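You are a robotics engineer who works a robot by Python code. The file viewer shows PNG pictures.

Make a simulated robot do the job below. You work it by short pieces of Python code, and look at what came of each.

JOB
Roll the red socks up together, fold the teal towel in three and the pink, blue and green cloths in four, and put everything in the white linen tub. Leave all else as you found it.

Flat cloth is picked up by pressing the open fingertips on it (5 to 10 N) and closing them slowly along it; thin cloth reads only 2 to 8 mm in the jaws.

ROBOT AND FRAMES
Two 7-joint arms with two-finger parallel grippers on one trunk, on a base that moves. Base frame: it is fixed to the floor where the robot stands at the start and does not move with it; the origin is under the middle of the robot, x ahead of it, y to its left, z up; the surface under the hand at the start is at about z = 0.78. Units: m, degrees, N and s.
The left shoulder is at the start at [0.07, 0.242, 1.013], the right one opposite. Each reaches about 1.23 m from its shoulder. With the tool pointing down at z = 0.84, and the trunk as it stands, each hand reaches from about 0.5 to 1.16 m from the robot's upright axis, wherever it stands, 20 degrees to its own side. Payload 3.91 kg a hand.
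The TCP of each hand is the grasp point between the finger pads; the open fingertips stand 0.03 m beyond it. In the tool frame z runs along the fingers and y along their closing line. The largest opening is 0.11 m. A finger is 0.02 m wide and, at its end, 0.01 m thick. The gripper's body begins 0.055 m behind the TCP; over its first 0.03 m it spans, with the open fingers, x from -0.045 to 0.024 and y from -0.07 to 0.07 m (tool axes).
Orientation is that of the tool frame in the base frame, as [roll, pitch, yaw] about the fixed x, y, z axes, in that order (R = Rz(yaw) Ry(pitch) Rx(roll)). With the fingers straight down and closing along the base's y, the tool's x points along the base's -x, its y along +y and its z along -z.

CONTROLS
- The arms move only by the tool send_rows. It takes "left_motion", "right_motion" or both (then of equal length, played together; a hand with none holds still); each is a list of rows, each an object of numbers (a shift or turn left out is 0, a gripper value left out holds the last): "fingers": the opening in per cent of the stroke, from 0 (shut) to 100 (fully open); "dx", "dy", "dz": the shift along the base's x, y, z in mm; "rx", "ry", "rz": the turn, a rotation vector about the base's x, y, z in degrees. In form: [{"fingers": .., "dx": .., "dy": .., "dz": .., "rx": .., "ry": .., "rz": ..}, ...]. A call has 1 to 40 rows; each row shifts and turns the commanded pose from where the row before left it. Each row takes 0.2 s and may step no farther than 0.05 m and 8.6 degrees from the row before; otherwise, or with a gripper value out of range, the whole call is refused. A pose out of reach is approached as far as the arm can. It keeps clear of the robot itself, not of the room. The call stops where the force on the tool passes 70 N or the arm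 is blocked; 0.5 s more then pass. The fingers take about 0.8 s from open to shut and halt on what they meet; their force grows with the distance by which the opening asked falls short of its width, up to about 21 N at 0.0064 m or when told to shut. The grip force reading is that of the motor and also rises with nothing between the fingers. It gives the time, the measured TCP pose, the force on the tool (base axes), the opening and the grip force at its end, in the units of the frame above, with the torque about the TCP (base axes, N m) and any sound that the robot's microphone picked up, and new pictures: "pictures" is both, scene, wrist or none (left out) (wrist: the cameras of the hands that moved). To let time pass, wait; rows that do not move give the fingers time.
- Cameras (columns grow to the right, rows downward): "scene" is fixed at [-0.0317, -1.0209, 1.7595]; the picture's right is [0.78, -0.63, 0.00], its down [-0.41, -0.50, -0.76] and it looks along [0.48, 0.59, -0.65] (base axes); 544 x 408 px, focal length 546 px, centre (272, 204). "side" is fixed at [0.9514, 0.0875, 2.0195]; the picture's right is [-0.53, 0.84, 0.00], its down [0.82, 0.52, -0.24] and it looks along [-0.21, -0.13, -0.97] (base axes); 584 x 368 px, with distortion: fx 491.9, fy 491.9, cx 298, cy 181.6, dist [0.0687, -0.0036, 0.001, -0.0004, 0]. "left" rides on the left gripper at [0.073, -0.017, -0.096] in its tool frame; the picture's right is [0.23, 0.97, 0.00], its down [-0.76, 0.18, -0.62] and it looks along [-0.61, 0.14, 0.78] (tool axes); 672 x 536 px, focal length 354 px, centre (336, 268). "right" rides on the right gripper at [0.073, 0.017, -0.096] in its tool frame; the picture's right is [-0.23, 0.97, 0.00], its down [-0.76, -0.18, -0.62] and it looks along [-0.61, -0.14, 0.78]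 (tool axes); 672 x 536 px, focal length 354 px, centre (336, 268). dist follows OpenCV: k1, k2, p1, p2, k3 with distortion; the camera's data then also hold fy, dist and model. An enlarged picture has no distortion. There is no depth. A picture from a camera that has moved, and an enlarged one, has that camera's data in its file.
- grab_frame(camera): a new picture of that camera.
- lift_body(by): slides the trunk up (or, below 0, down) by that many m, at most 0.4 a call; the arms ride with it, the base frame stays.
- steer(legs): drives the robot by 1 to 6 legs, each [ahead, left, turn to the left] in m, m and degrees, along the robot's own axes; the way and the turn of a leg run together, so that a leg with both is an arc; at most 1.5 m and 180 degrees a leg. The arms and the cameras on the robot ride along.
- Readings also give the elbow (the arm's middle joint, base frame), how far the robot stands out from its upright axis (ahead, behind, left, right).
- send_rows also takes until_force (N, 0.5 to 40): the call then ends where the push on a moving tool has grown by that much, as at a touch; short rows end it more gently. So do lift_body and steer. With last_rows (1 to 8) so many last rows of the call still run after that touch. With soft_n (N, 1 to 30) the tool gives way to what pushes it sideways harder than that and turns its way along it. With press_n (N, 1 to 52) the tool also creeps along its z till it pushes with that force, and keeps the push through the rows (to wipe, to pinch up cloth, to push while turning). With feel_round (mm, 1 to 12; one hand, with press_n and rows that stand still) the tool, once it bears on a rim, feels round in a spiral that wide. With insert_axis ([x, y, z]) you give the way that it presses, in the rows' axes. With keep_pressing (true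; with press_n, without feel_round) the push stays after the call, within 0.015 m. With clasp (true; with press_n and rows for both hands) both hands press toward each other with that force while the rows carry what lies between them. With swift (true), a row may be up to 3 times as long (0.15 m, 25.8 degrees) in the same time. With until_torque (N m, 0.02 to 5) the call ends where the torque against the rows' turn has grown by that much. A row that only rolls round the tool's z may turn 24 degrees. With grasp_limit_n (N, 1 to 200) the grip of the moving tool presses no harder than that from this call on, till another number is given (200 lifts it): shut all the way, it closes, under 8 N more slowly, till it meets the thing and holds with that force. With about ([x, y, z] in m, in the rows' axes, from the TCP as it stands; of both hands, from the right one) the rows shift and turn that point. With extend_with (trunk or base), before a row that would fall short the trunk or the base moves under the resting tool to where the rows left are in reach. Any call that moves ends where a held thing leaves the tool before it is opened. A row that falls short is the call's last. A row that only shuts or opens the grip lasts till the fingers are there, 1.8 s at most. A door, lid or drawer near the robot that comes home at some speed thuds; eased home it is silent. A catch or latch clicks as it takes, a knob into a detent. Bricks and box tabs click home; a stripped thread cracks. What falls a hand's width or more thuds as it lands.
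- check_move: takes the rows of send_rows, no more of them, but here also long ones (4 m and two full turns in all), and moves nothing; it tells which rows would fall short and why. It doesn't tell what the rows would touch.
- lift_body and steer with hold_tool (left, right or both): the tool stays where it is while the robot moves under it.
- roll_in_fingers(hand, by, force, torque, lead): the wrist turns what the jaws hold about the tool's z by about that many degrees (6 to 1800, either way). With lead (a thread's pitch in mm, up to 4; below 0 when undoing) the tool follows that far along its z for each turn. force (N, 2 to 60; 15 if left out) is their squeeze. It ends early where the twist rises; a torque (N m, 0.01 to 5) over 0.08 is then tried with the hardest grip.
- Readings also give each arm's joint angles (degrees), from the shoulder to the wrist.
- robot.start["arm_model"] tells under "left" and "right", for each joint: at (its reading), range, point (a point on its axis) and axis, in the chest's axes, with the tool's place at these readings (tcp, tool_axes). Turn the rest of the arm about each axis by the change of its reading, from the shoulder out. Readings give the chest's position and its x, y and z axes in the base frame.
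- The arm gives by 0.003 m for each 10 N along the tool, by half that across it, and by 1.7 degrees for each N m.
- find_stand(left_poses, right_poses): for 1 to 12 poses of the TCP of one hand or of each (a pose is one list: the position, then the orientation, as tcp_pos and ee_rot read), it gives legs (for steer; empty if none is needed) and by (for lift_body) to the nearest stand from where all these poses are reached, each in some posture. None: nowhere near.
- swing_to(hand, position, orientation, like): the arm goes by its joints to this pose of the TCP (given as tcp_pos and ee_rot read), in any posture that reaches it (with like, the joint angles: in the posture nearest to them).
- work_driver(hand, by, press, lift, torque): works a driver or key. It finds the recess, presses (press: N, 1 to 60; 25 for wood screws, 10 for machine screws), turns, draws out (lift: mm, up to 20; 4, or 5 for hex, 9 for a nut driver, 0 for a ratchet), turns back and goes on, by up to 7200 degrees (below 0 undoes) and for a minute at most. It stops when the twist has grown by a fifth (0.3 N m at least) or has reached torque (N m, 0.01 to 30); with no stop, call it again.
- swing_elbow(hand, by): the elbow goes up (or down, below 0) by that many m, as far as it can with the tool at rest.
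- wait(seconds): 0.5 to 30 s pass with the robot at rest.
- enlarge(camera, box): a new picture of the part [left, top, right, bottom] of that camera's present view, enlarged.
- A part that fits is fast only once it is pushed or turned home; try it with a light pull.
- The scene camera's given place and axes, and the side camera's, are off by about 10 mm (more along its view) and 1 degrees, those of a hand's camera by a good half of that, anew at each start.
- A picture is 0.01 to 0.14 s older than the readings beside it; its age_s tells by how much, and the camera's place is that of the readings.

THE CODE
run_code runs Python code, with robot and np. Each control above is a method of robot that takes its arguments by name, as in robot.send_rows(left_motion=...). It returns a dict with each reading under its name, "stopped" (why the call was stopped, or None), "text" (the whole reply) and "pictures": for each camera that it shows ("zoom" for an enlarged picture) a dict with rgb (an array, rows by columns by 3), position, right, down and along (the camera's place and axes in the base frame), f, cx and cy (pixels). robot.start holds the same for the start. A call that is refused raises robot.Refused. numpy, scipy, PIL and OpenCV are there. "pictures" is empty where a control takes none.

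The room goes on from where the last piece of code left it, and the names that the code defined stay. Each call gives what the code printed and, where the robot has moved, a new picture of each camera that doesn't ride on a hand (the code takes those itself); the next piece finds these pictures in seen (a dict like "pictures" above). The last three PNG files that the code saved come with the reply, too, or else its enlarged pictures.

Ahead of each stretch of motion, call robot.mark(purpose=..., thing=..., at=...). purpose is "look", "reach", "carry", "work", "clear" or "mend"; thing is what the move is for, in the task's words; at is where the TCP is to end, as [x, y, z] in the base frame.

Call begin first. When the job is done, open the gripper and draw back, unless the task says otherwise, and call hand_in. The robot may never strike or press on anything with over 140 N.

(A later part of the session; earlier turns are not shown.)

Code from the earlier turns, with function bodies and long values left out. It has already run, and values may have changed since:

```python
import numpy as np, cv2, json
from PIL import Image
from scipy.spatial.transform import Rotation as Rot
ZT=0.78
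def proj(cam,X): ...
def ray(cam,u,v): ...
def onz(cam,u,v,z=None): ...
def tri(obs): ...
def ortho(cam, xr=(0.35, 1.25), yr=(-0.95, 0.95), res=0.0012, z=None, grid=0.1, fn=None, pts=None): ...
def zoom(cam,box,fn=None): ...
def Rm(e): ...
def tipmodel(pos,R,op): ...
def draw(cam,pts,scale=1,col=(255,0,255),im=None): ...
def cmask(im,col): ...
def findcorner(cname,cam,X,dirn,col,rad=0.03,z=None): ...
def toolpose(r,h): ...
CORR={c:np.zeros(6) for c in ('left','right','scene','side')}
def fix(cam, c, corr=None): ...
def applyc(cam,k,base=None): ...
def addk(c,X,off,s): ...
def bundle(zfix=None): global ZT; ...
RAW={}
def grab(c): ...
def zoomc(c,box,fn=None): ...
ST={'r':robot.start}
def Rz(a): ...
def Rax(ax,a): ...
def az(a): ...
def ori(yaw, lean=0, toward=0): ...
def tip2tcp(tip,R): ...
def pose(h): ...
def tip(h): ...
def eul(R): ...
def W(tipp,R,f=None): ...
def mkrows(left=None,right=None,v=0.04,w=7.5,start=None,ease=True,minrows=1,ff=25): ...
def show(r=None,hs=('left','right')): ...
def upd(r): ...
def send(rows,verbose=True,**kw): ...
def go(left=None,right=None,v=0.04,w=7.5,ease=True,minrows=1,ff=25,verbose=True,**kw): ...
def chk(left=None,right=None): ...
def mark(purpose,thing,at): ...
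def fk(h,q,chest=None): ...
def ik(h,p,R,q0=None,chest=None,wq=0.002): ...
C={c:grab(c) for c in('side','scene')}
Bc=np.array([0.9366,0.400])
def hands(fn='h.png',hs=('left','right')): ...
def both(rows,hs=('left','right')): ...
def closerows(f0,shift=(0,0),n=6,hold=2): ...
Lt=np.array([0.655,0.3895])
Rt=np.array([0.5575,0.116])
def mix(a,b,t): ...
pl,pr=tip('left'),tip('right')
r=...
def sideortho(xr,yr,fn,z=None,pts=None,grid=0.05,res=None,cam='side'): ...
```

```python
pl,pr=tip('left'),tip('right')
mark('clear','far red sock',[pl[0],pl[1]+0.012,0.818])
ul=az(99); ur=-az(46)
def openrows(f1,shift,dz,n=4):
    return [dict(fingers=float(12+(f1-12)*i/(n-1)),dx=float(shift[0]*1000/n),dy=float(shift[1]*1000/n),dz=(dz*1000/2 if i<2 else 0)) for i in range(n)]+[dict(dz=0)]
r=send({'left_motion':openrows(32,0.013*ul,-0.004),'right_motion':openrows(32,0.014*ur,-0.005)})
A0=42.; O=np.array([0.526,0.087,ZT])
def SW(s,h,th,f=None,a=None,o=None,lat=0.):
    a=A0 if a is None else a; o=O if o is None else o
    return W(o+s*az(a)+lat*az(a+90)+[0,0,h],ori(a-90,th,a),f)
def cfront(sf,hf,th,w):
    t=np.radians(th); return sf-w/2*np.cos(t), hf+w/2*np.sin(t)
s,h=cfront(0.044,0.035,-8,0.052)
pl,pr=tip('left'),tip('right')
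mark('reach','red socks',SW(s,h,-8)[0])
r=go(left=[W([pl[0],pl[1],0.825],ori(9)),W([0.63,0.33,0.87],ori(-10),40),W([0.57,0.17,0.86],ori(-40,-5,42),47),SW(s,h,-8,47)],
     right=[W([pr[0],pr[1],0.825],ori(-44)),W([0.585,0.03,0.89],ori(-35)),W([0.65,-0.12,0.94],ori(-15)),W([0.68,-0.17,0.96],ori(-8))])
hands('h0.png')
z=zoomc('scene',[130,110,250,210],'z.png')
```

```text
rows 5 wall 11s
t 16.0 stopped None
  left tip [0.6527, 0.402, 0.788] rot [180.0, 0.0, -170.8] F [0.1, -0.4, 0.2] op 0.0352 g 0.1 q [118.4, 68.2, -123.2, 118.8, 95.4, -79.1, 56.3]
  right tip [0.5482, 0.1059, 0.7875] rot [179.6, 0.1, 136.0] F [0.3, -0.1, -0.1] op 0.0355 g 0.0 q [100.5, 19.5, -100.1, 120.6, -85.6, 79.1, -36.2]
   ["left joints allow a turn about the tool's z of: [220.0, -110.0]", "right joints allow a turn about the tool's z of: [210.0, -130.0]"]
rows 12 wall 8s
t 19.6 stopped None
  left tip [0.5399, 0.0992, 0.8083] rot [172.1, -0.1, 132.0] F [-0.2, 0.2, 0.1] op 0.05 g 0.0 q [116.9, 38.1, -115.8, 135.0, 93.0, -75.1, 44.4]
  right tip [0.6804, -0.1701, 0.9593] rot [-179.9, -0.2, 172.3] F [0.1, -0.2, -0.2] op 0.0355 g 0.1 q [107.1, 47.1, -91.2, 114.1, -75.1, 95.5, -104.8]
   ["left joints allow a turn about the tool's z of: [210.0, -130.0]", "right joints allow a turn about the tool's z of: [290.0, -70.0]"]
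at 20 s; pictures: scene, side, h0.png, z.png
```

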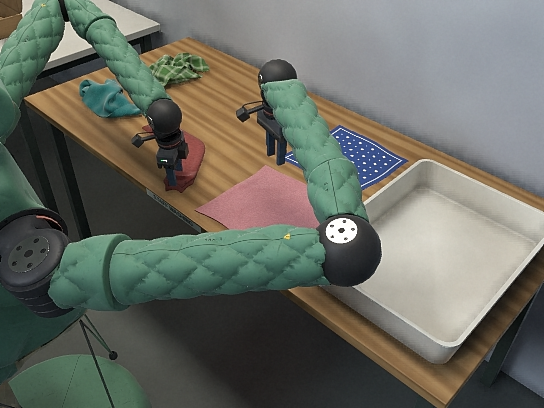

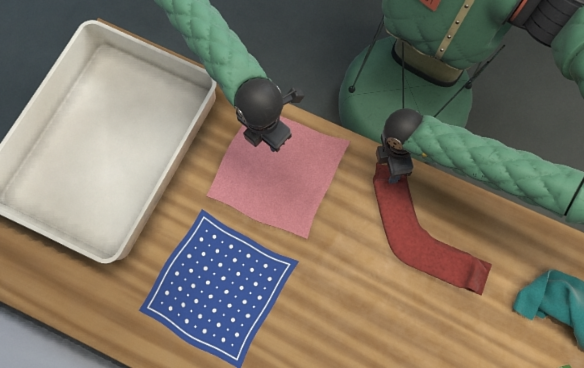

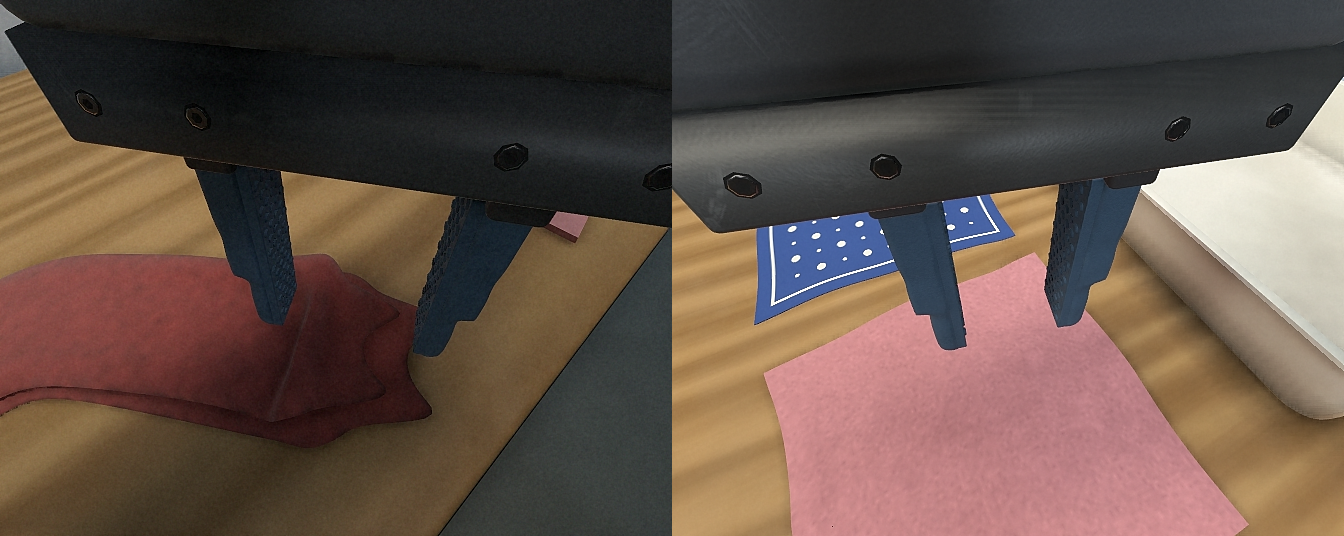

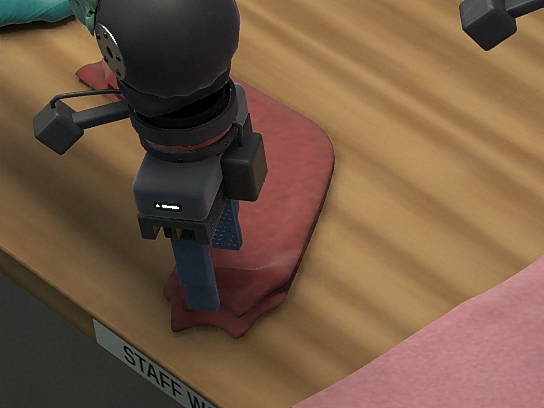

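```python
def stroke_ortho(cam,sr=(-0.05,0.2),lr=(-0.09,0.09),h=0.005,a=None,o=None,res=0.0003,fn=None):
    a=A0 if a is None else a; o=O if o is None else o
    ss=np.arange(sr[1],sr[0],-res); ll=np.arange(lr[0],lr[1],res); SS,LL=np.meshgrid(ss,ll)
    X=o+SS[...,None]*az(a)+LL[...,None]*az(a+90)+[0,0,h]
    uv,zz=proj(cam,X); uv[zz<0.01]=-100
    im=np.ascontiguousarray(cv2.remap(cam['rgb'],(uv[...,0]-.5).astype(np.float32),(uv[...,1]-.5).astype(np.float32),cv2.INTER_CUBIC))
    im=np.clip(255*(im/255.)**0.7,0,255).astype(np.uint8); ov=im.copy()
    for g in np.arange(np.ceil(sr[0]/0.02)*0.02,sr[1],0.02):
        c=int(round((sr[1]-g)/res)); cv2.line(ov,(c,0),(c,im.shape[0]),(255,255,0),1); cv2.putText(im,'%d'%round(g*1000),(c+2,12),0,0.45,(255,255,255),1); cv2.putText(ov,'%d'%round(g*1000),(c+2,12),0,0.45,(255,255,255),1)
    for g in np.arange(np.ceil(lr[0]/0.02)*0.02,lr[1],0.02):
        c=int(round((g-lr[0])/res)); cv2.line(ov,(0,c),(im.shape[1],c),(255,255,0),1); cv2.putText(im,'%d'%round(g*1000),(2,c-2),0,0.45,(255,255,255),1); cv2.putText(ov,'%d'%round(g*1000),(2,c-2),0,0.45,(255,255,255),1)
    im=cv2.addWeighted(ov,0.3,im,0.7,0)
    if fn: Image.fromarray(im).save(fn)
    return im
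stroke_ortho(C['left'],(-0.05,0.15),fn='a.png')
s,h=cfront(0.053,0.0125,-7,0.060)
mark('reach','red socks',SW(s,h,-7)[0])
r=go(left=[SW(s,h,-7,55.5)],v=0.008)
r=send(both([dict(dz=0)]*3,('left',)),press_n=5)
hands('h0.png',('left',))
```

```text
rows 5 wall 3s
t 20.8 stopped None
  left tip [0.5433, 0.1025, 0.7864] rot [172.6, -0.2, 131.9] F [-0.4, -0.3, 0.2] op 0.0599 g 0.0 q [114.9, 38.3, -116.8, 134.6, 90.7, -74.2, 44.4]
   ["left joints allow a turn about the tool's z of: [210.0, -130.0]"]
rows 3 wall 5s
t 21.6 stopped None
  left tip [0.5434, 0.1023, 0.7854] rot [172.8, -0.1, 131.9] F [-0.4, -0.4, 3.9] op 0.0599 g 0.2 q [114.7, 38.4, -116.9, 134.6, 90.6, -74.1, 44.3]
   ["left joints allow a turn about the tool's z of: [210.0, -130.0]"]
at 22 s; pictures: scene, side, a.png, h0.png
```

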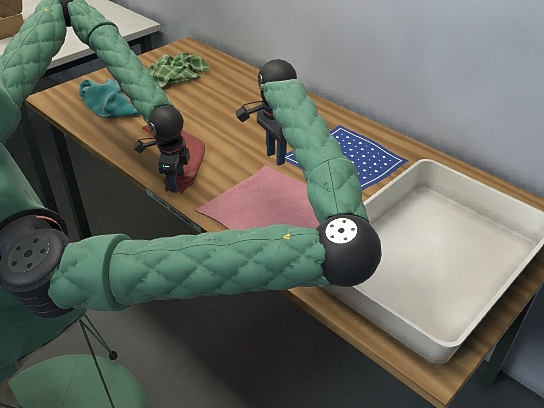

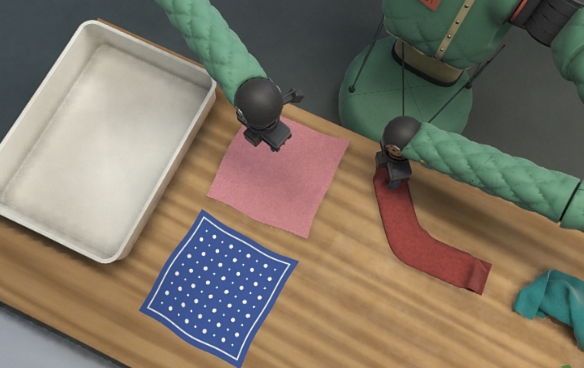

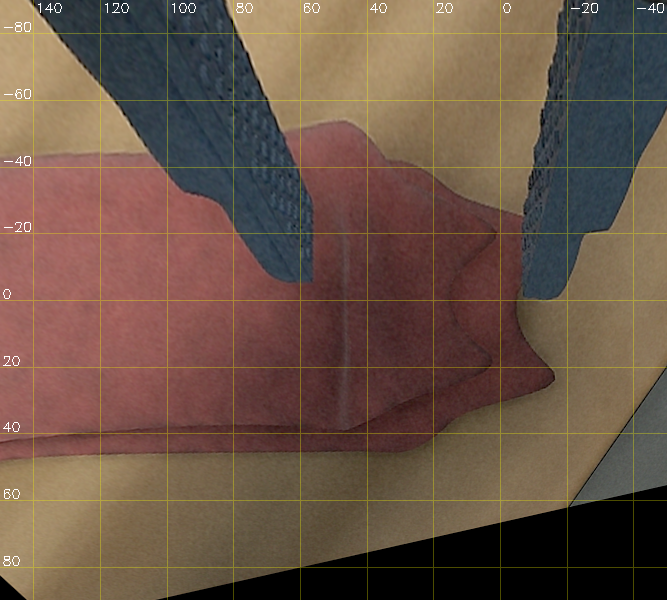

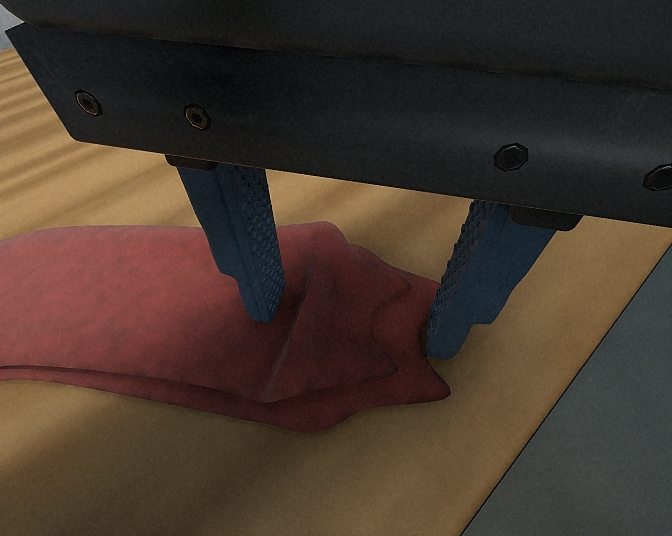

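```python
print(ST['r']['left_moment'],ST['r']['left_contact_force'])
M=np.array(ST['r']['left_moment']);F=np.array(ST['r']['left_contact_force'])
print('M about lateral',M@az(A0+90),'Fs',F@az(A0))
z=zoomc('left',[180,130,360,280]); z2=zoomc('left',[340,150,520,300])
Image.fromarray(np.clip(255*(np.hstack([z2['rgb'][::-1,::-1],z['rgb'][::-1,::-1]])/255.)**0.6,0,255).astype(np.uint8)).save('a.png')
z=zoomc('scene',[140,150,230,210],'z.png')
```

```text
[-0.06, 0.0, 0.0] [-0.4, -0.4, 3.9]
M about lateral 0.04014783638153149 Fs -0.5649101727345011
at 22 s; pictures: a.png, z.png
```

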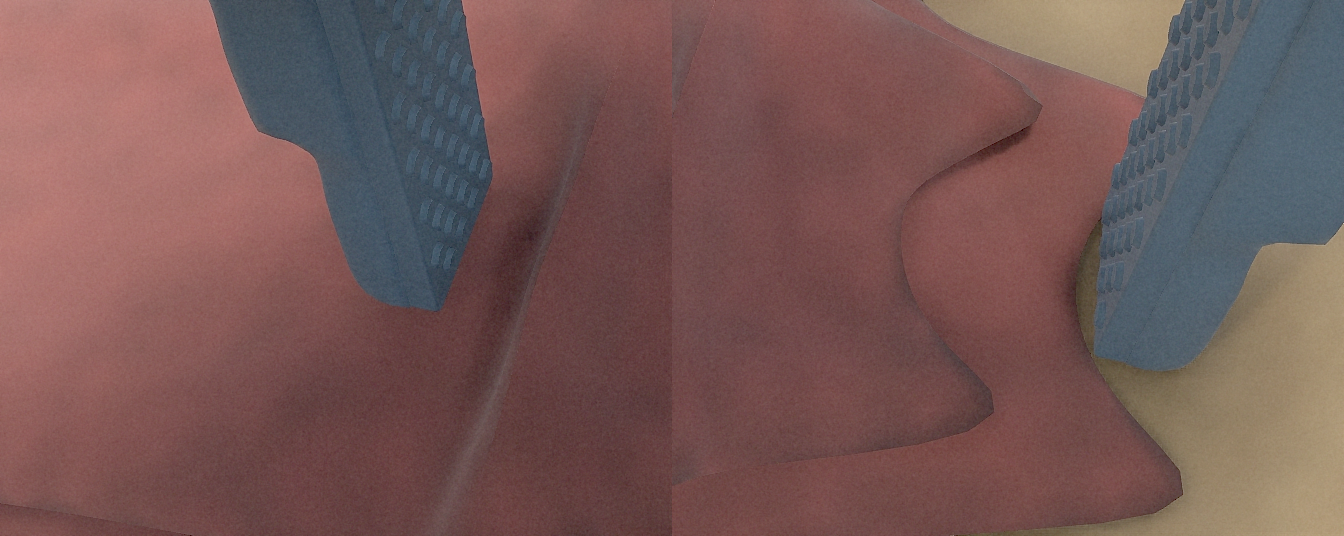

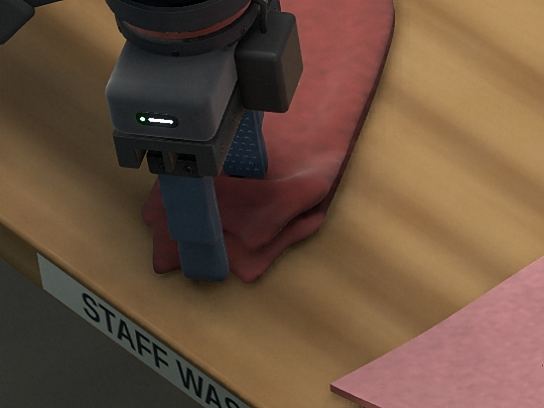

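```python
bundle(0.780); ZT=0.780; O[2]=ZT
def rowsfrom(h,wps,start=None):
    p,R=pose(h) if start is None else start; rows=[]
    for q,B,f in wps:
        d=(q-p)*1000; rv=np.degrees(Rot.from_matrix(B@R.T).as_rotvec())
        row=dict(dx=d[0],dy=d[1],dz=d[2],rx=rv[0],ry=rv[1],rz=rv[2])
        if f is not None: row['fingers']=f
        rows.append({k:round(float(x),3) for k,x in row.items()}); p,R=q,B
    return rows
def crear(sr,hr,th,w):
    # centre of the tips from the rear pad's tip s and the rear finger's lowest edge height
    t=np.radians(th); return sr+w/2*np.cos(t), hr-(w/2+0.008)*np.sin(t)
wps=[]
ws=[0.052,0.044,0.036,0.028,0.020,0.013,0.006]; ths=[-7.3,-7.8,-8.5,-9.5,-11,-13,-14]
for w_,th in zip(ws,ths):
    s,_=cfront(0.053,0,th,w_); _,h=crear(0,0.0005,th,w_)
    wps.append(SW(s,h,th,w_/0.11*100 if w_>0.01 else 0.))
rows=rowsfrom('left',wps)+[dict(fingers=0.),dict(fingers=0.)]
mark('work','red socks',wps[-1][0])
r=send({'left_motion':rows},press_n=5)
def lview(fn='h0.png',h='left',g=0.65,box=None):
    C[h]=grab(h); im=C[h]['rgb'] if box is None else zoom(h,box)['rgb']
    im=np.clip(255*(im[::-1,::-1]/255.)**g,0,255).astype(np.uint8); Image.fromarray(im).save(fn); return im
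lview(box=[170,60,500,330]); z=zoomc('scene',[140,140,230,210],'z.png')
```

```text
left [ 5.6 -0.3  3. ] [ 0.05 -0.24  0.01]
right [-0.6  0.  -0.8] [ 0.45  0.23 -0.02]
scene [-6.2  7.6  0.1] [ 0.32  0.66 -0.21]
side [-6.4 -0.1  6. ] [0.25 0.14 0.04]
ZT 0.7796574813026725 rms 0.5700036628485828 max 2.095894612414543
rows 9 wall 17s
t 23.7 stopped None
  left tip [0.5634, 0.1204, 0.7835] rot [166.1, 0.0, 131.9] F [-0.9, -0.4, 3.4] op 0.0052 g 21.2 q [115.7, 37.8, -118.9, 134.5, 85.4, -77.1, 45.7]
   ["left joints allow a turn about the tool's z of: [210.0, -130.0]"]
at 24 s; pictures: scene, side, h0.png, z.png
```

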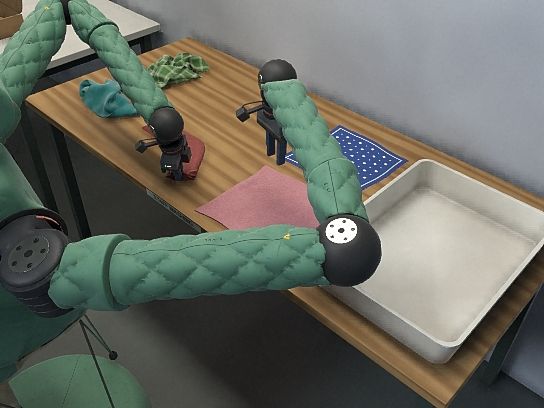

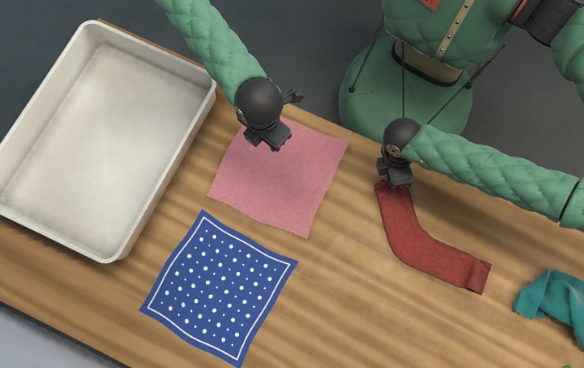

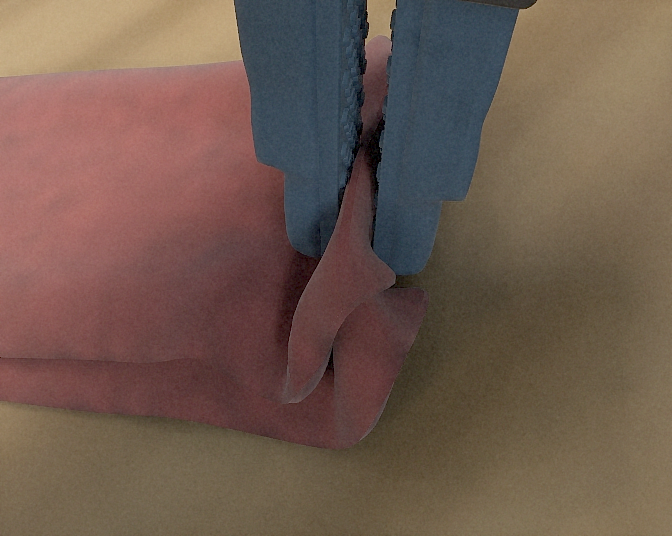

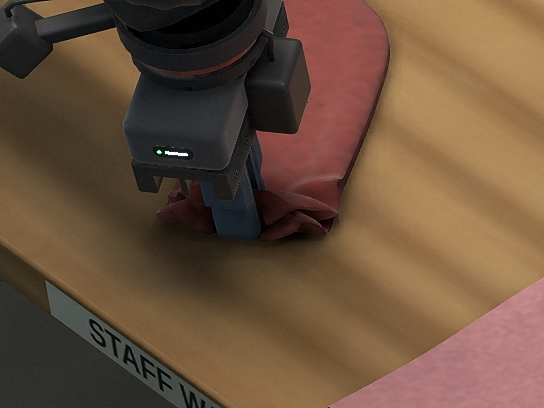

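```python
wp=[SW(0.052,0.018,-3),SW(0.064,0.034,18),SW(0.082,0.034,38),SW(0.096,0.023,52)]
mark('work','red socks',wp[-1][0])
r=go(left=wp,v=0.015,w=7)
lview(box=[130,20,560,360]); z=zoomc('scene',[140,125,240,205],'z.png')
```

```text
rows 11 wall 32s
t 27.0 stopped None
  left tip [0.5972, 0.1514, 0.8018] rot [-128.0, -0.1, 131.9] F [1.9, 0.7, -0.1] op 0.0052 g 21.0 q [96.2, 53.6, -105.5, 111.0, 142.6, -76.1, -3.6]
   ["left joints allow a turn about the tool's z of: [180.0, -190.0]"]
at 27 s; pictures: scene, side, h0.png, z.png
```

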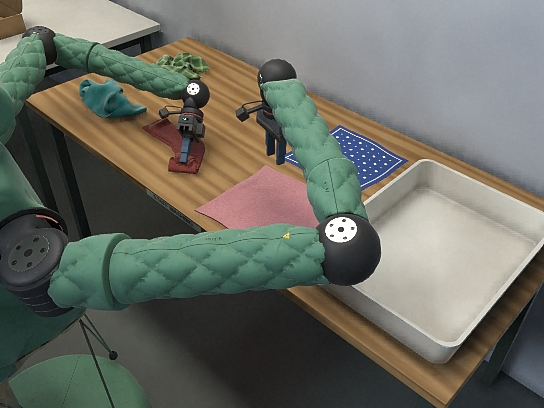

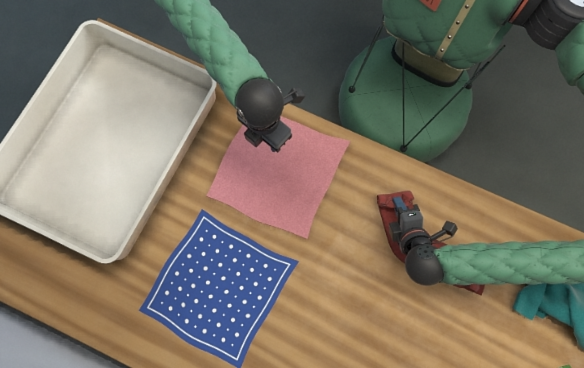

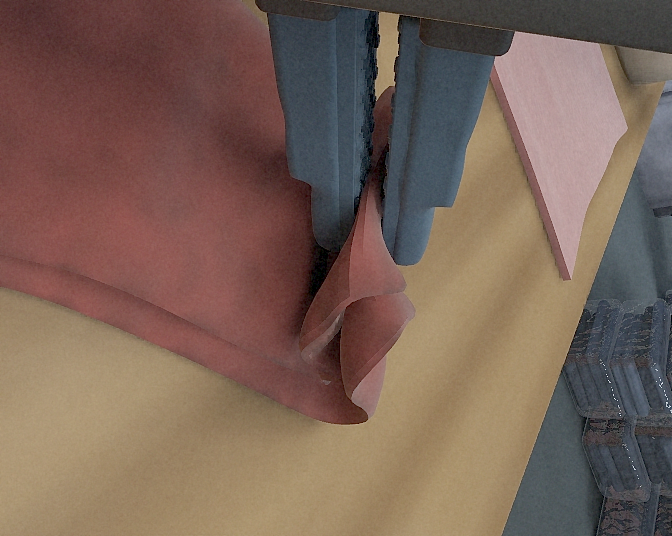

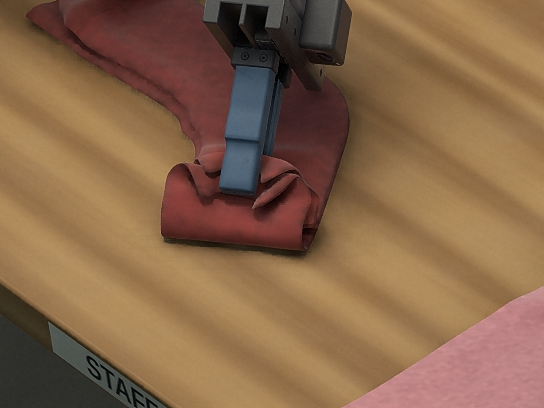

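```python
def cur_sh(a=None,o=None):
    a=A0 if a is None else a; o=O if o is None else o
    d=tip('left')-o; return d@az(a),d[2],d@az(a+90)
s0,h0,_=cur_sh(); th=52; t=np.radians(th); u=np.array([np.cos(t),-np.sin(t)]); back=np.array([np.sin(t),np.cos(t)])
c1=np.array([s0,h0])-u*0.009
wp1=[SW(*c1,th,22)]
mark('work','red socks',wp1[-1][0])
r=send({'left_motion':rowsfrom('left',[SW(*(np.array([s0,h0])-u*0.004),th,22),SW(*c1,th,22)])+[dict(dz=0)]},verbose=False)
c2=c1+back*0.032+[0.004,-0.002]
wp=[SW(*c2,th-2,26),SW(c2[0]-0.008,0.066,25,45),SW(0.100,0.056,-12,62)]
mark('reach','red socks',wp[-1][0])
r=go(left=wp,v=0.015,w=8)
lview(box=[130,20,560,360]); z=zoomc('scene',[140,125,240,205],'z.png')
stroke_ortho(C['left'],(0.02,0.22),h=0.012,fn='a.png');
```

```text
rows 12 wall 13s
t 31.1 stopped None
  left tip [0.6002, 0.154, 0.8368] rot [167.9, 0.4, 132.1] F [-0.4, -0.2, 0.4] op 0.0688 g 0.1 q [118.4, 43.7, -115.9, 130.8, 91.1, -79.4, 35.5]
   ["left joints allow a turn about the tool's z of: [200.0, -130.0]"]
at 31 s; pictures: scene, side, h0.png, z.png, a.png
```

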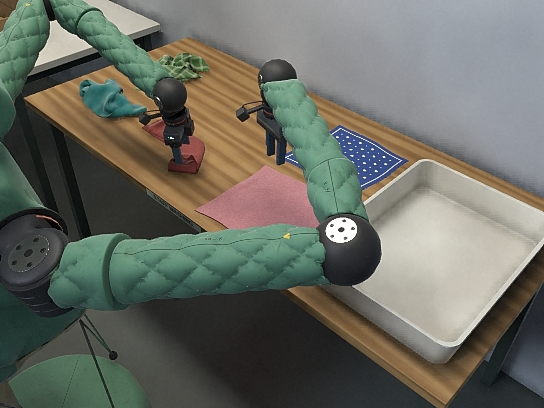

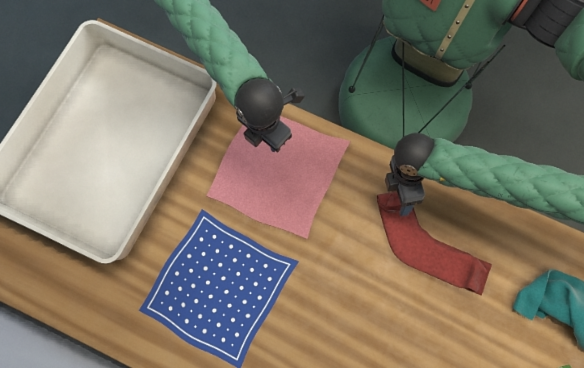

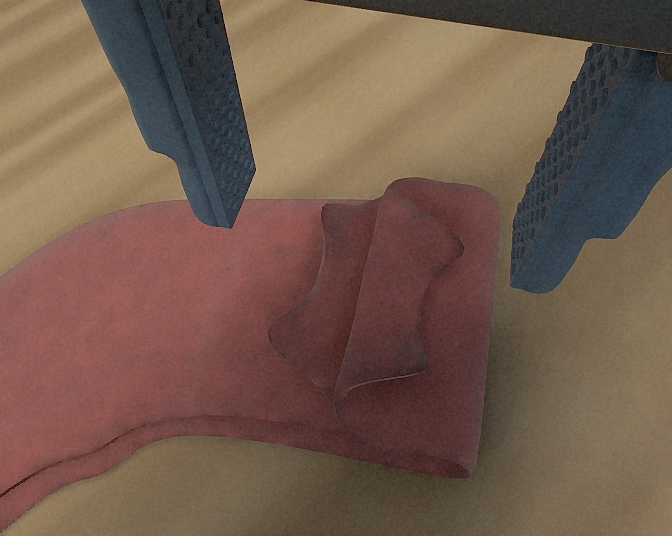

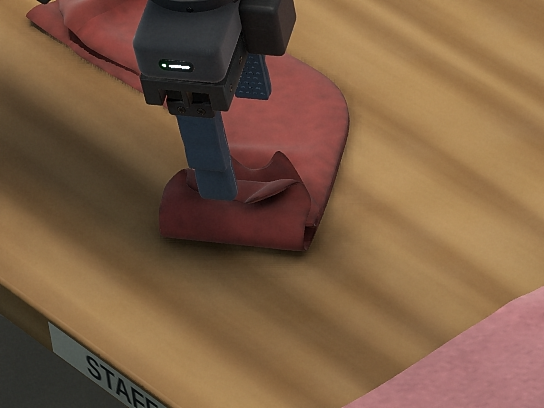

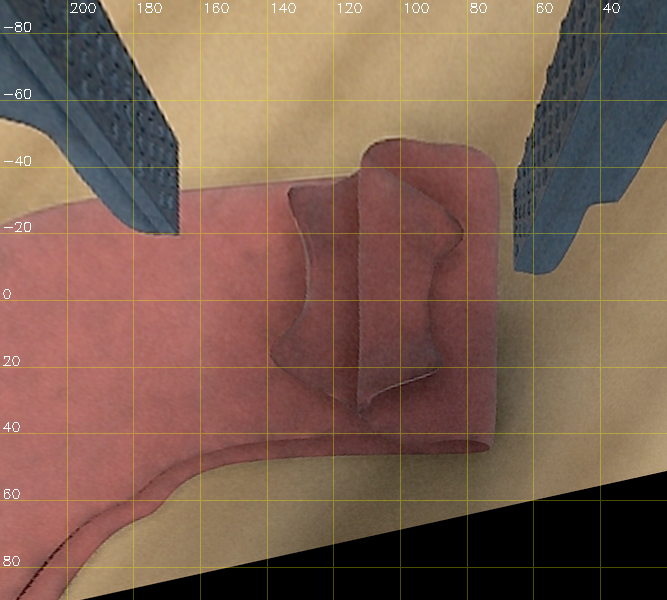

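```python
def pinch_rear(sf,hf,w0,w1,thmax=30,lat=0.,a=None,o=None,n=5,press=4,fend=0.,pre=True,lift=0.0):
    def thw(w_): return -min(thmax,np.degrees(np.arcsin(min(0.9,hf/(w_+0.008)))))
    th=thw(w0); s,_=cfront(sf,0,th,w0); _,h=crear(0,0.001,th,w0)
    wp=[SW(s,h+0.018,th,w0/0.11*100+1,a,o,lat),SW(s,h+0.001,th,None,a,o,lat)]
    mark('reach','red socks',wp[-1][0])
    go(left=wp,v=0.014,verbose=False)
    wps=[SW(s,h,th,None,a,o,lat)]
    for w_ in np.linspace(w0,w1,n+1)[1:]:
        th=thw(w_); s,_=cfront(sf,0,th,w_); _,h=crear(0,0.0005,th,w_)
        wps.append(SW(s,h,th,w_/0.11*100,a,o,lat))
    wps[-1]=(wps[-1][0],wps[-1][1],fend)
    rows=rowsfrom('left',wps)+[dict(fingers=fend),dict(fingers=fend)]
    mark('work','red socks',wps[-1][0])
    return send({'left_motion':rows},press_n=press)
r=pinch_rear(0.099,0.012,0.036,0.010,n=4)
print(cur_sh())
lview(box=[130,20,560,360]); z=zoomc('scene',[140,125,240,205],'z.png')
```

```text
rows 7 wall 15s
t 34.3 stopped None
  left tip [0.5952, 0.1488, 0.7899] rot [149.6, 0.1, 132.0] F [-2.0, -0.9, 3.5] op 0.0078 g 9.6 q [116.8, 34.8, -122.2, 135.3, 73.5, -86.4, 50.9]
   ["left joints allow a turn about the tool's z of: [230.0, -130.0]"]
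(np.float64(0.09280315066752894), np.float64(0.009924629334275514), np.float64(-0.0003672357181818303))
at 37 s; pictures: scene, side, h0.png, z.png
```

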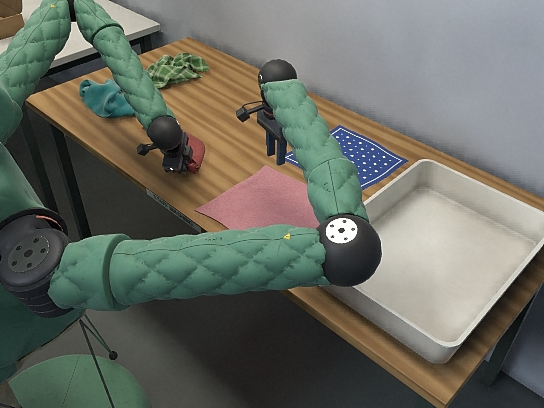

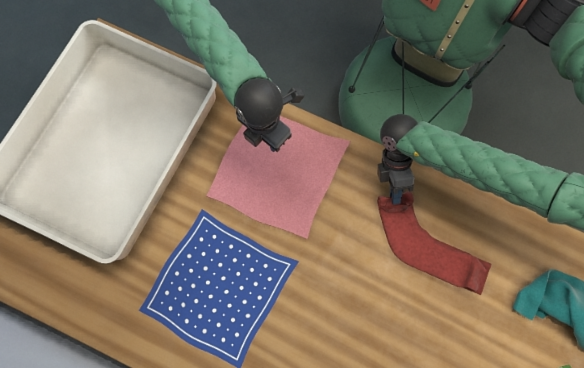

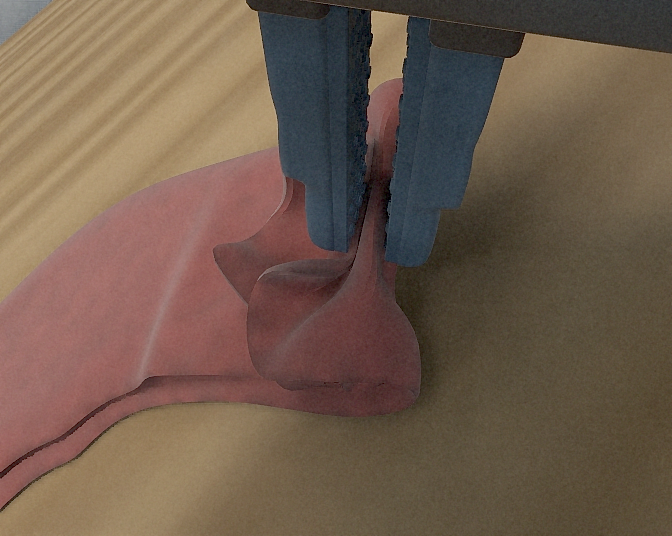

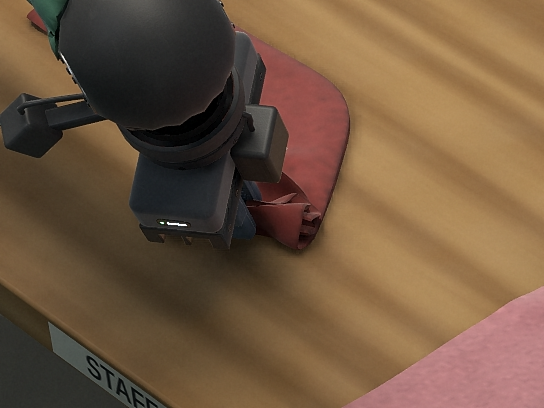

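```python
wp=[SW(0.096,0.026,-16),SW(0.112,0.046,8),SW(0.138,0.048,33),SW(0.160,0.029,54)]
mark('work','red socks',wp[-1][0])
r=go(left=wp,v=0.015,w=8)
lview(box=[130,20,560,360]); z=zoomc('scene',[140,115,240,195],'z.png')
```

```text
rows 13 wall 35s
t 40.3 stopped None
  left tip [0.6449, 0.1961, 0.8077] rot [-125.7, 0.3, 132.1] F [2.4, 0.2, -0.4] op 0.0067 g 7.0 q [95.5, 54.1, -104.8, 103.2, 145.4, -82.8, -8.8]
   ["left joints allow a turn about the tool's z of: [180.0, -200.0]"]
at 41 s; pictures: scene, side, h0.png, z.png
```

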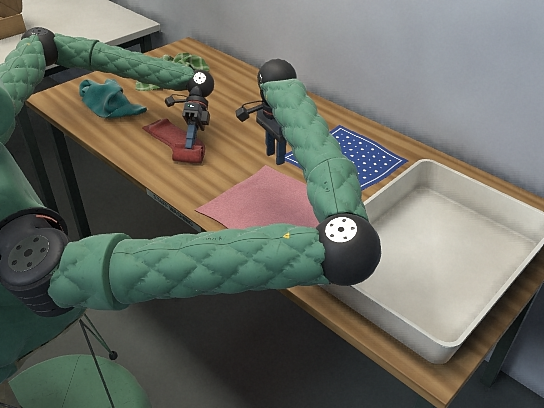

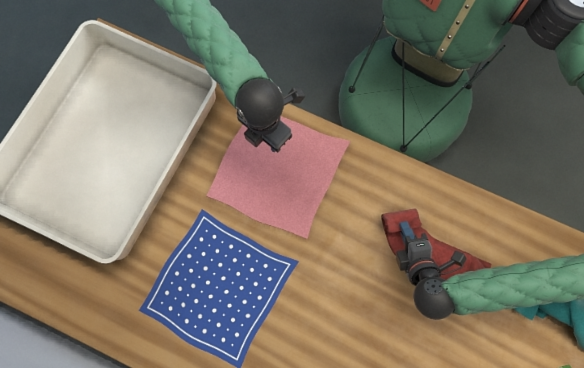

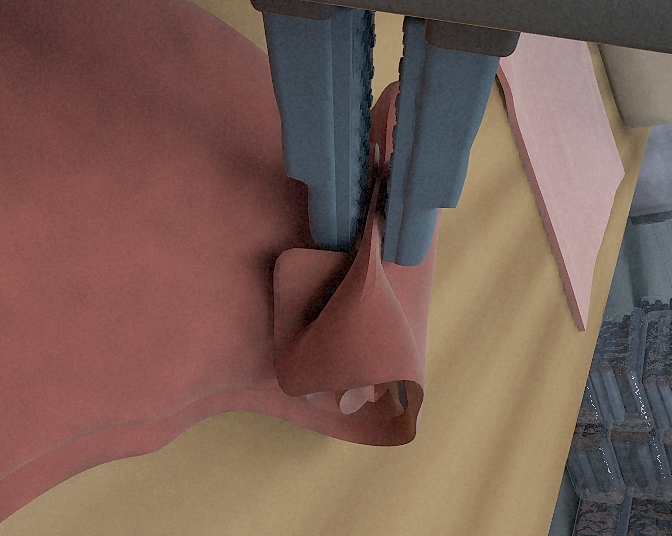

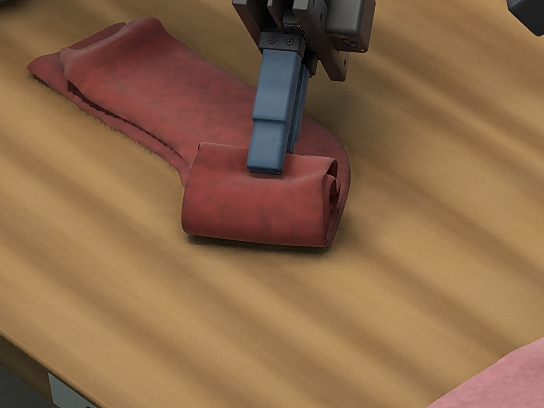

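```python
def release_and_hover(th,s_h,h_h,th_h,f_h,a=None,o=None,a_h=None,o_h=None,dop=0.016,backd=0.028):
    s0,h0,l0=cur_sh(a,o); t=np.radians(th); u=np.array([np.cos(t),-np.sin(t)]); back=np.array([np.sin(t),np.cos(t)])
    f=(ST['r']['left_opening']+dop)/0.11*100
    c0=np.array([s0,h0]); c1=c0-u*dop/2
    mark('work','red socks',SW(*c1,th,f,a,o,l0)[0])
    send({'left_motion':rowsfrom('left',[SW(*(c0-u*dop/4),th,f,a,o,l0),SW(*c1,th,f,a,o,l0)])+[dict(dz=0)]},verbose=False)
    c2=c1+back*backd+[0.004,-0.001]
    a_h=a if a_h is None else a_h; o_h=o if o_h is None else o_h
    wp=[SW(*c2,th-2,f+3,a,o,l0),SW(c2[0]-0.010,h_h+0.008,24,(f+f_h)/2,a,o,l0),SW(s_h,h_h,th_h,f_h,a_h,o_h)]
    mark('reach','red socks',wp[-1][0])
    return go(left=wp,v=0.018,w=8)
r=release_and_hover(54,0.135,0.060,-18,42)
lview(box=[130,20,560,360]); z=zoomc('scene',[140,115,240,195],'z.png')
stroke_ortho(C['left'],(0.07,0.30),(-0.08,0.11),h=0.014,fn='a.png');
```

```text
rows 12 wall 13s
t 44.8 stopped None
  left tip [0.6266, 0.1767, 0.8408] rot [162.0, 0.1, 131.9] F [-0.7, -0.4, 0.4] op 0.0455 g 0.0 q [117.1, 44.4, -115.8, 129.8, 85.2, -83.1, 34.7]
   ["left joints allow a turn about the tool's z of: [200.0, -140.0]"]
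at 45 s; pictures: scene, side, h0.png, z.png, a.png
```

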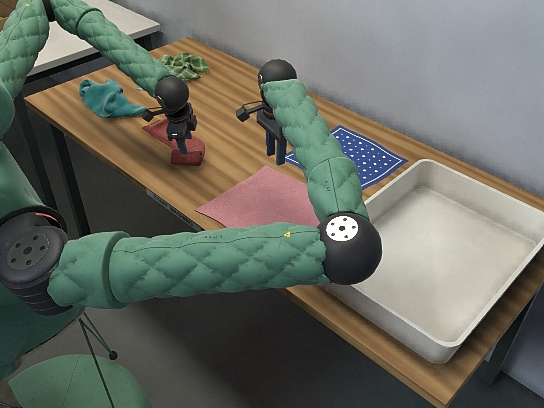

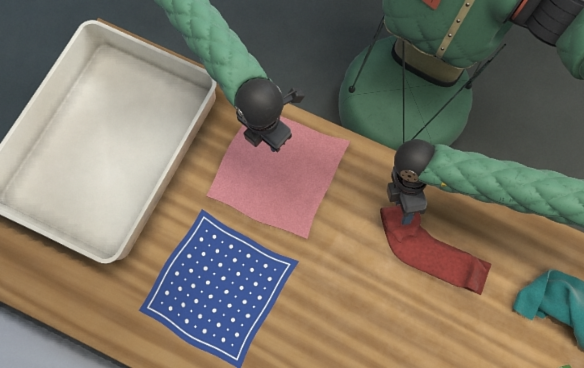

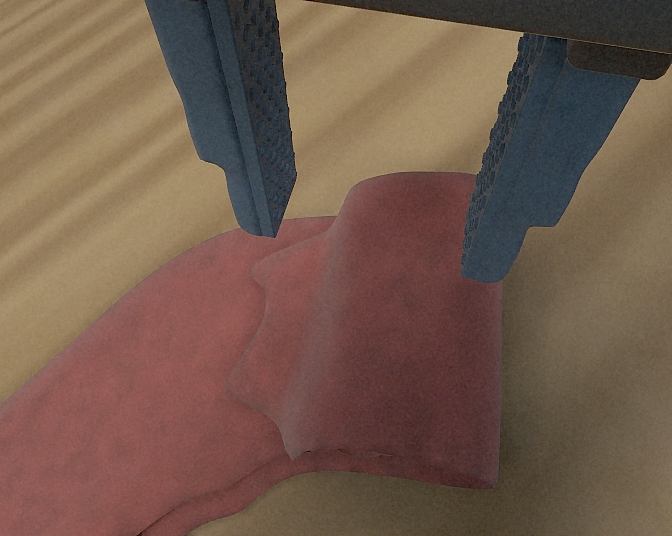

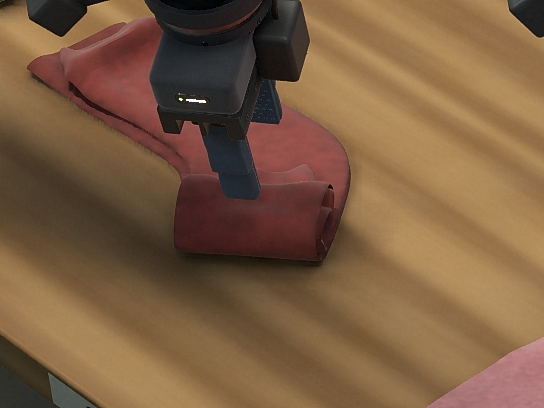

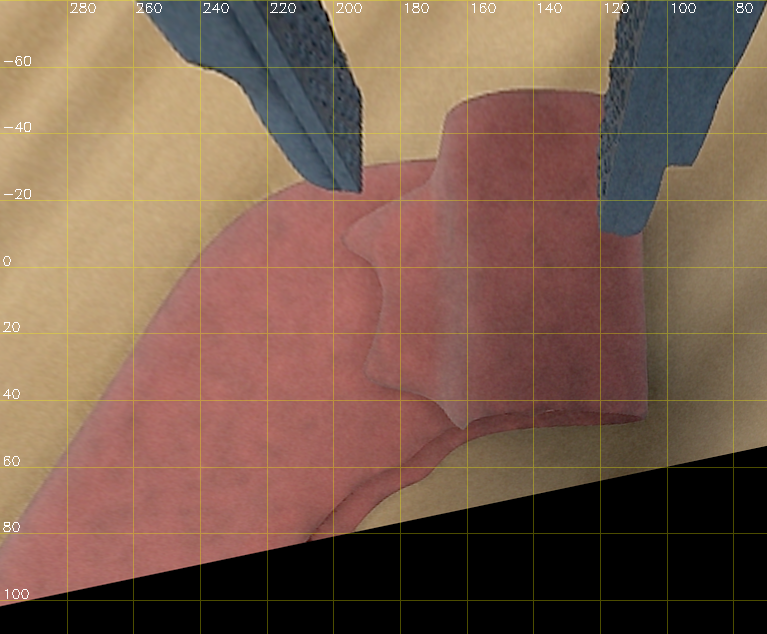

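```python
z=zoomc('scene',[160,135,220,180]); a=np.clip(255*(z['rgb']/255.)**0.6,0,255).astype(np.uint8)
Image.fromarray(a).resize((1360,1020),Image.BICUBIC).save('a.png')
z=zoomc('side',[365,190,445,250]); a=np.clip(255*(z['rgb']/255.)**0.6,0,255).astype(np.uint8)
Image.fromarray(a).resize((1168,744),Image.BICUBIC).save('b.png')
```

```text
at 45 s; pictures: a.png, b.png
```

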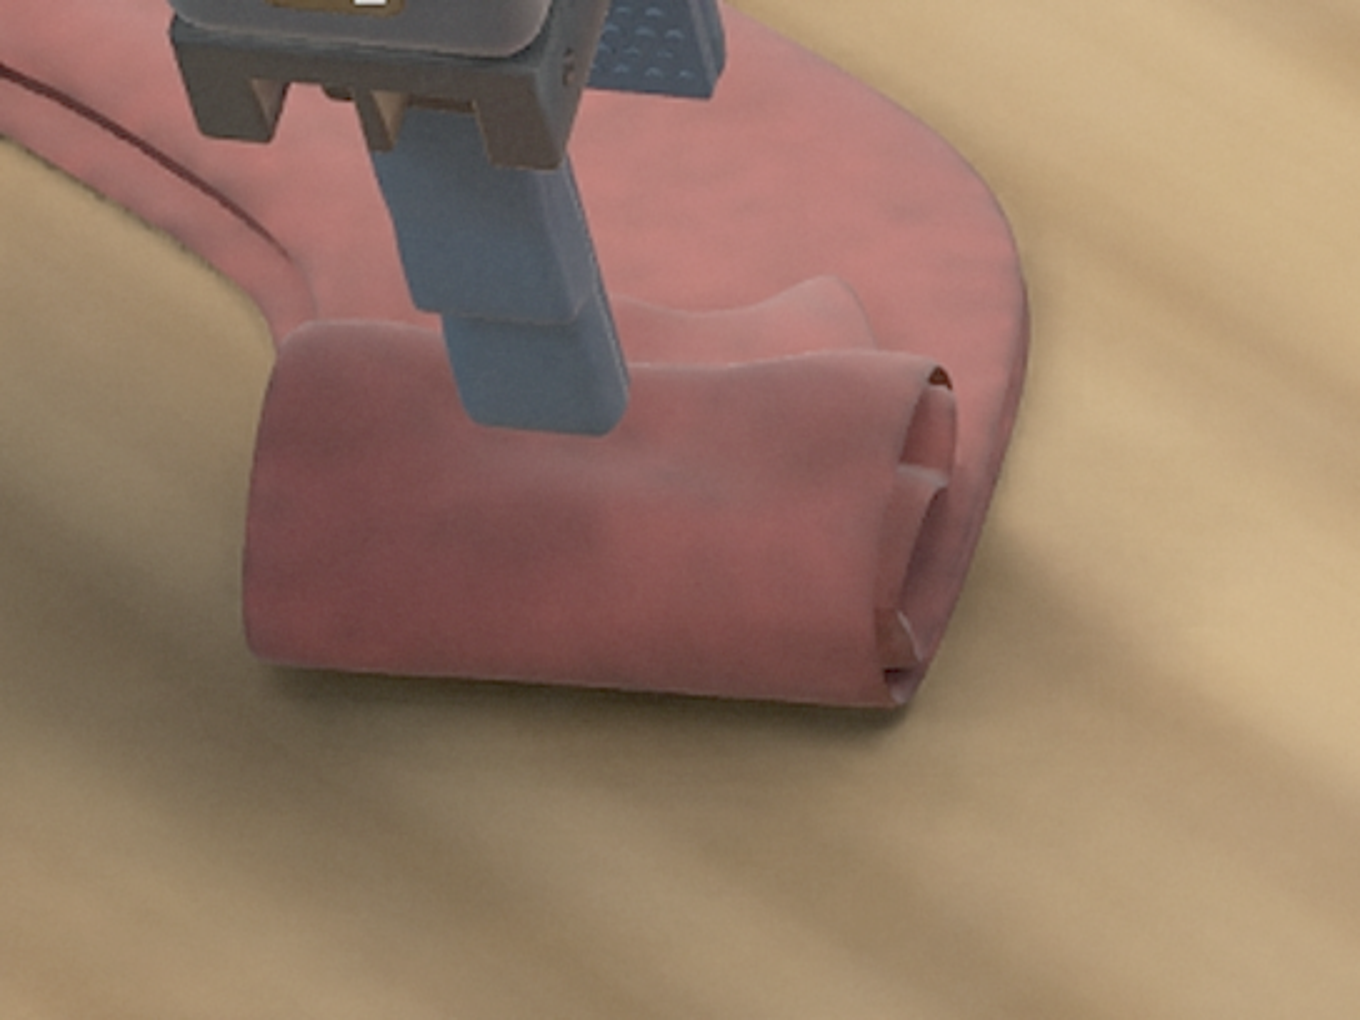

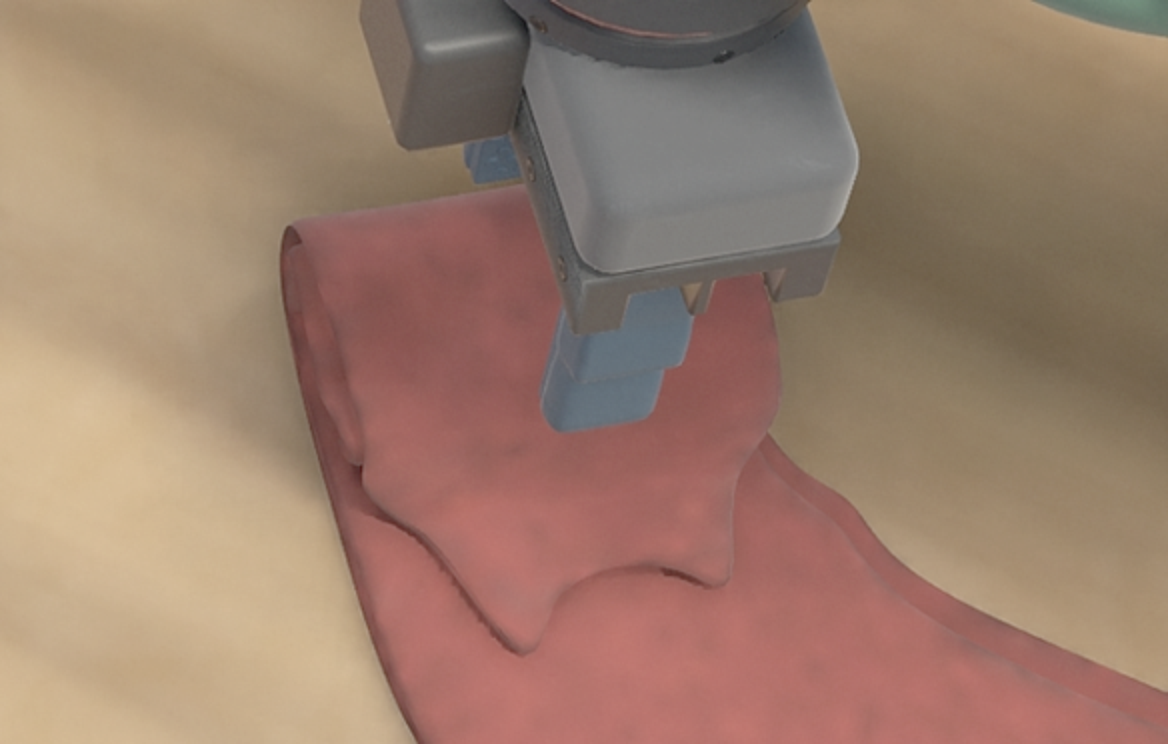

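```python
r=pinch_rear(0.139,0.013,0.041,0.013,n=4,lat=0.001)
lview('h1.png',box=[130,20,560,360])
s0,h0,l0=cur_sh(); print(s0,h0,l0)
Pv=O+0.171*az(A0)+0.003*az(A0+90)
d0=0.171-s0
def flip(Pv,a0,a1,d0,d1,hend,thend=54,rise=0.008):
    am=(a0+a1)/2
    H=max(d0,d1)+rise+0.006
    wp=[SW(-d0*0.93,0.012+H*0.35,-16,None,a0,Pv),SW(-d0*0.45,0.010+H*0.88,8,None,a0+(a1-a0)*0.3,Pv),SW(d1*0.4,0.012+H*0.92,33,None,a0+(a1-a0)*0.7,Pv),SW(d1,hend,thend,None,a1,Pv)]
    mark('work','red socks',wp[-1][0])
    return go(left=wp,v=0.016,w=8)
if r['left_opening']>0.004:
    r=flip(Pv,42,70,d0,0.044,0.030)
lview(box=[130,20,560,360]); z=zoomc('scene',[135,105,235,185],'z.png')
```

```text
rows 7 wall 15s
t 48.0 stopped None
  left tip [0.6238, 0.1761, 0.7896] rot [150.0, 0.1, 131.8] F [-1.2, -0.9, 2.5] op 0.0074 g 18.1 q [114.4, 39.4, -121.0, 133.0, 70.9, -86.9, 45.1]
   ["left joints allow a turn about the tool's z of: [220.0, -130.0]"]
0.13228432318074232 0.009619277457420305 0.0007383407285289992
rows 14 wall 39s
t 51.9 stopped None
  left tip [0.667, 0.2466, 0.8086] rot [-126.2, -0.1, 159.9] F [2.7, 2.0, -0.8] op 0.0067 g 16.8 q [93.9, 65.0, -102.7, 107.6, 143.0, -66.4, 5.6]
   ["left joints allow a turn about the tool's z of: [190.0, -180.0]"]
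at 52 s; pictures: scene, side, h1.png, h0.png, z.png
```

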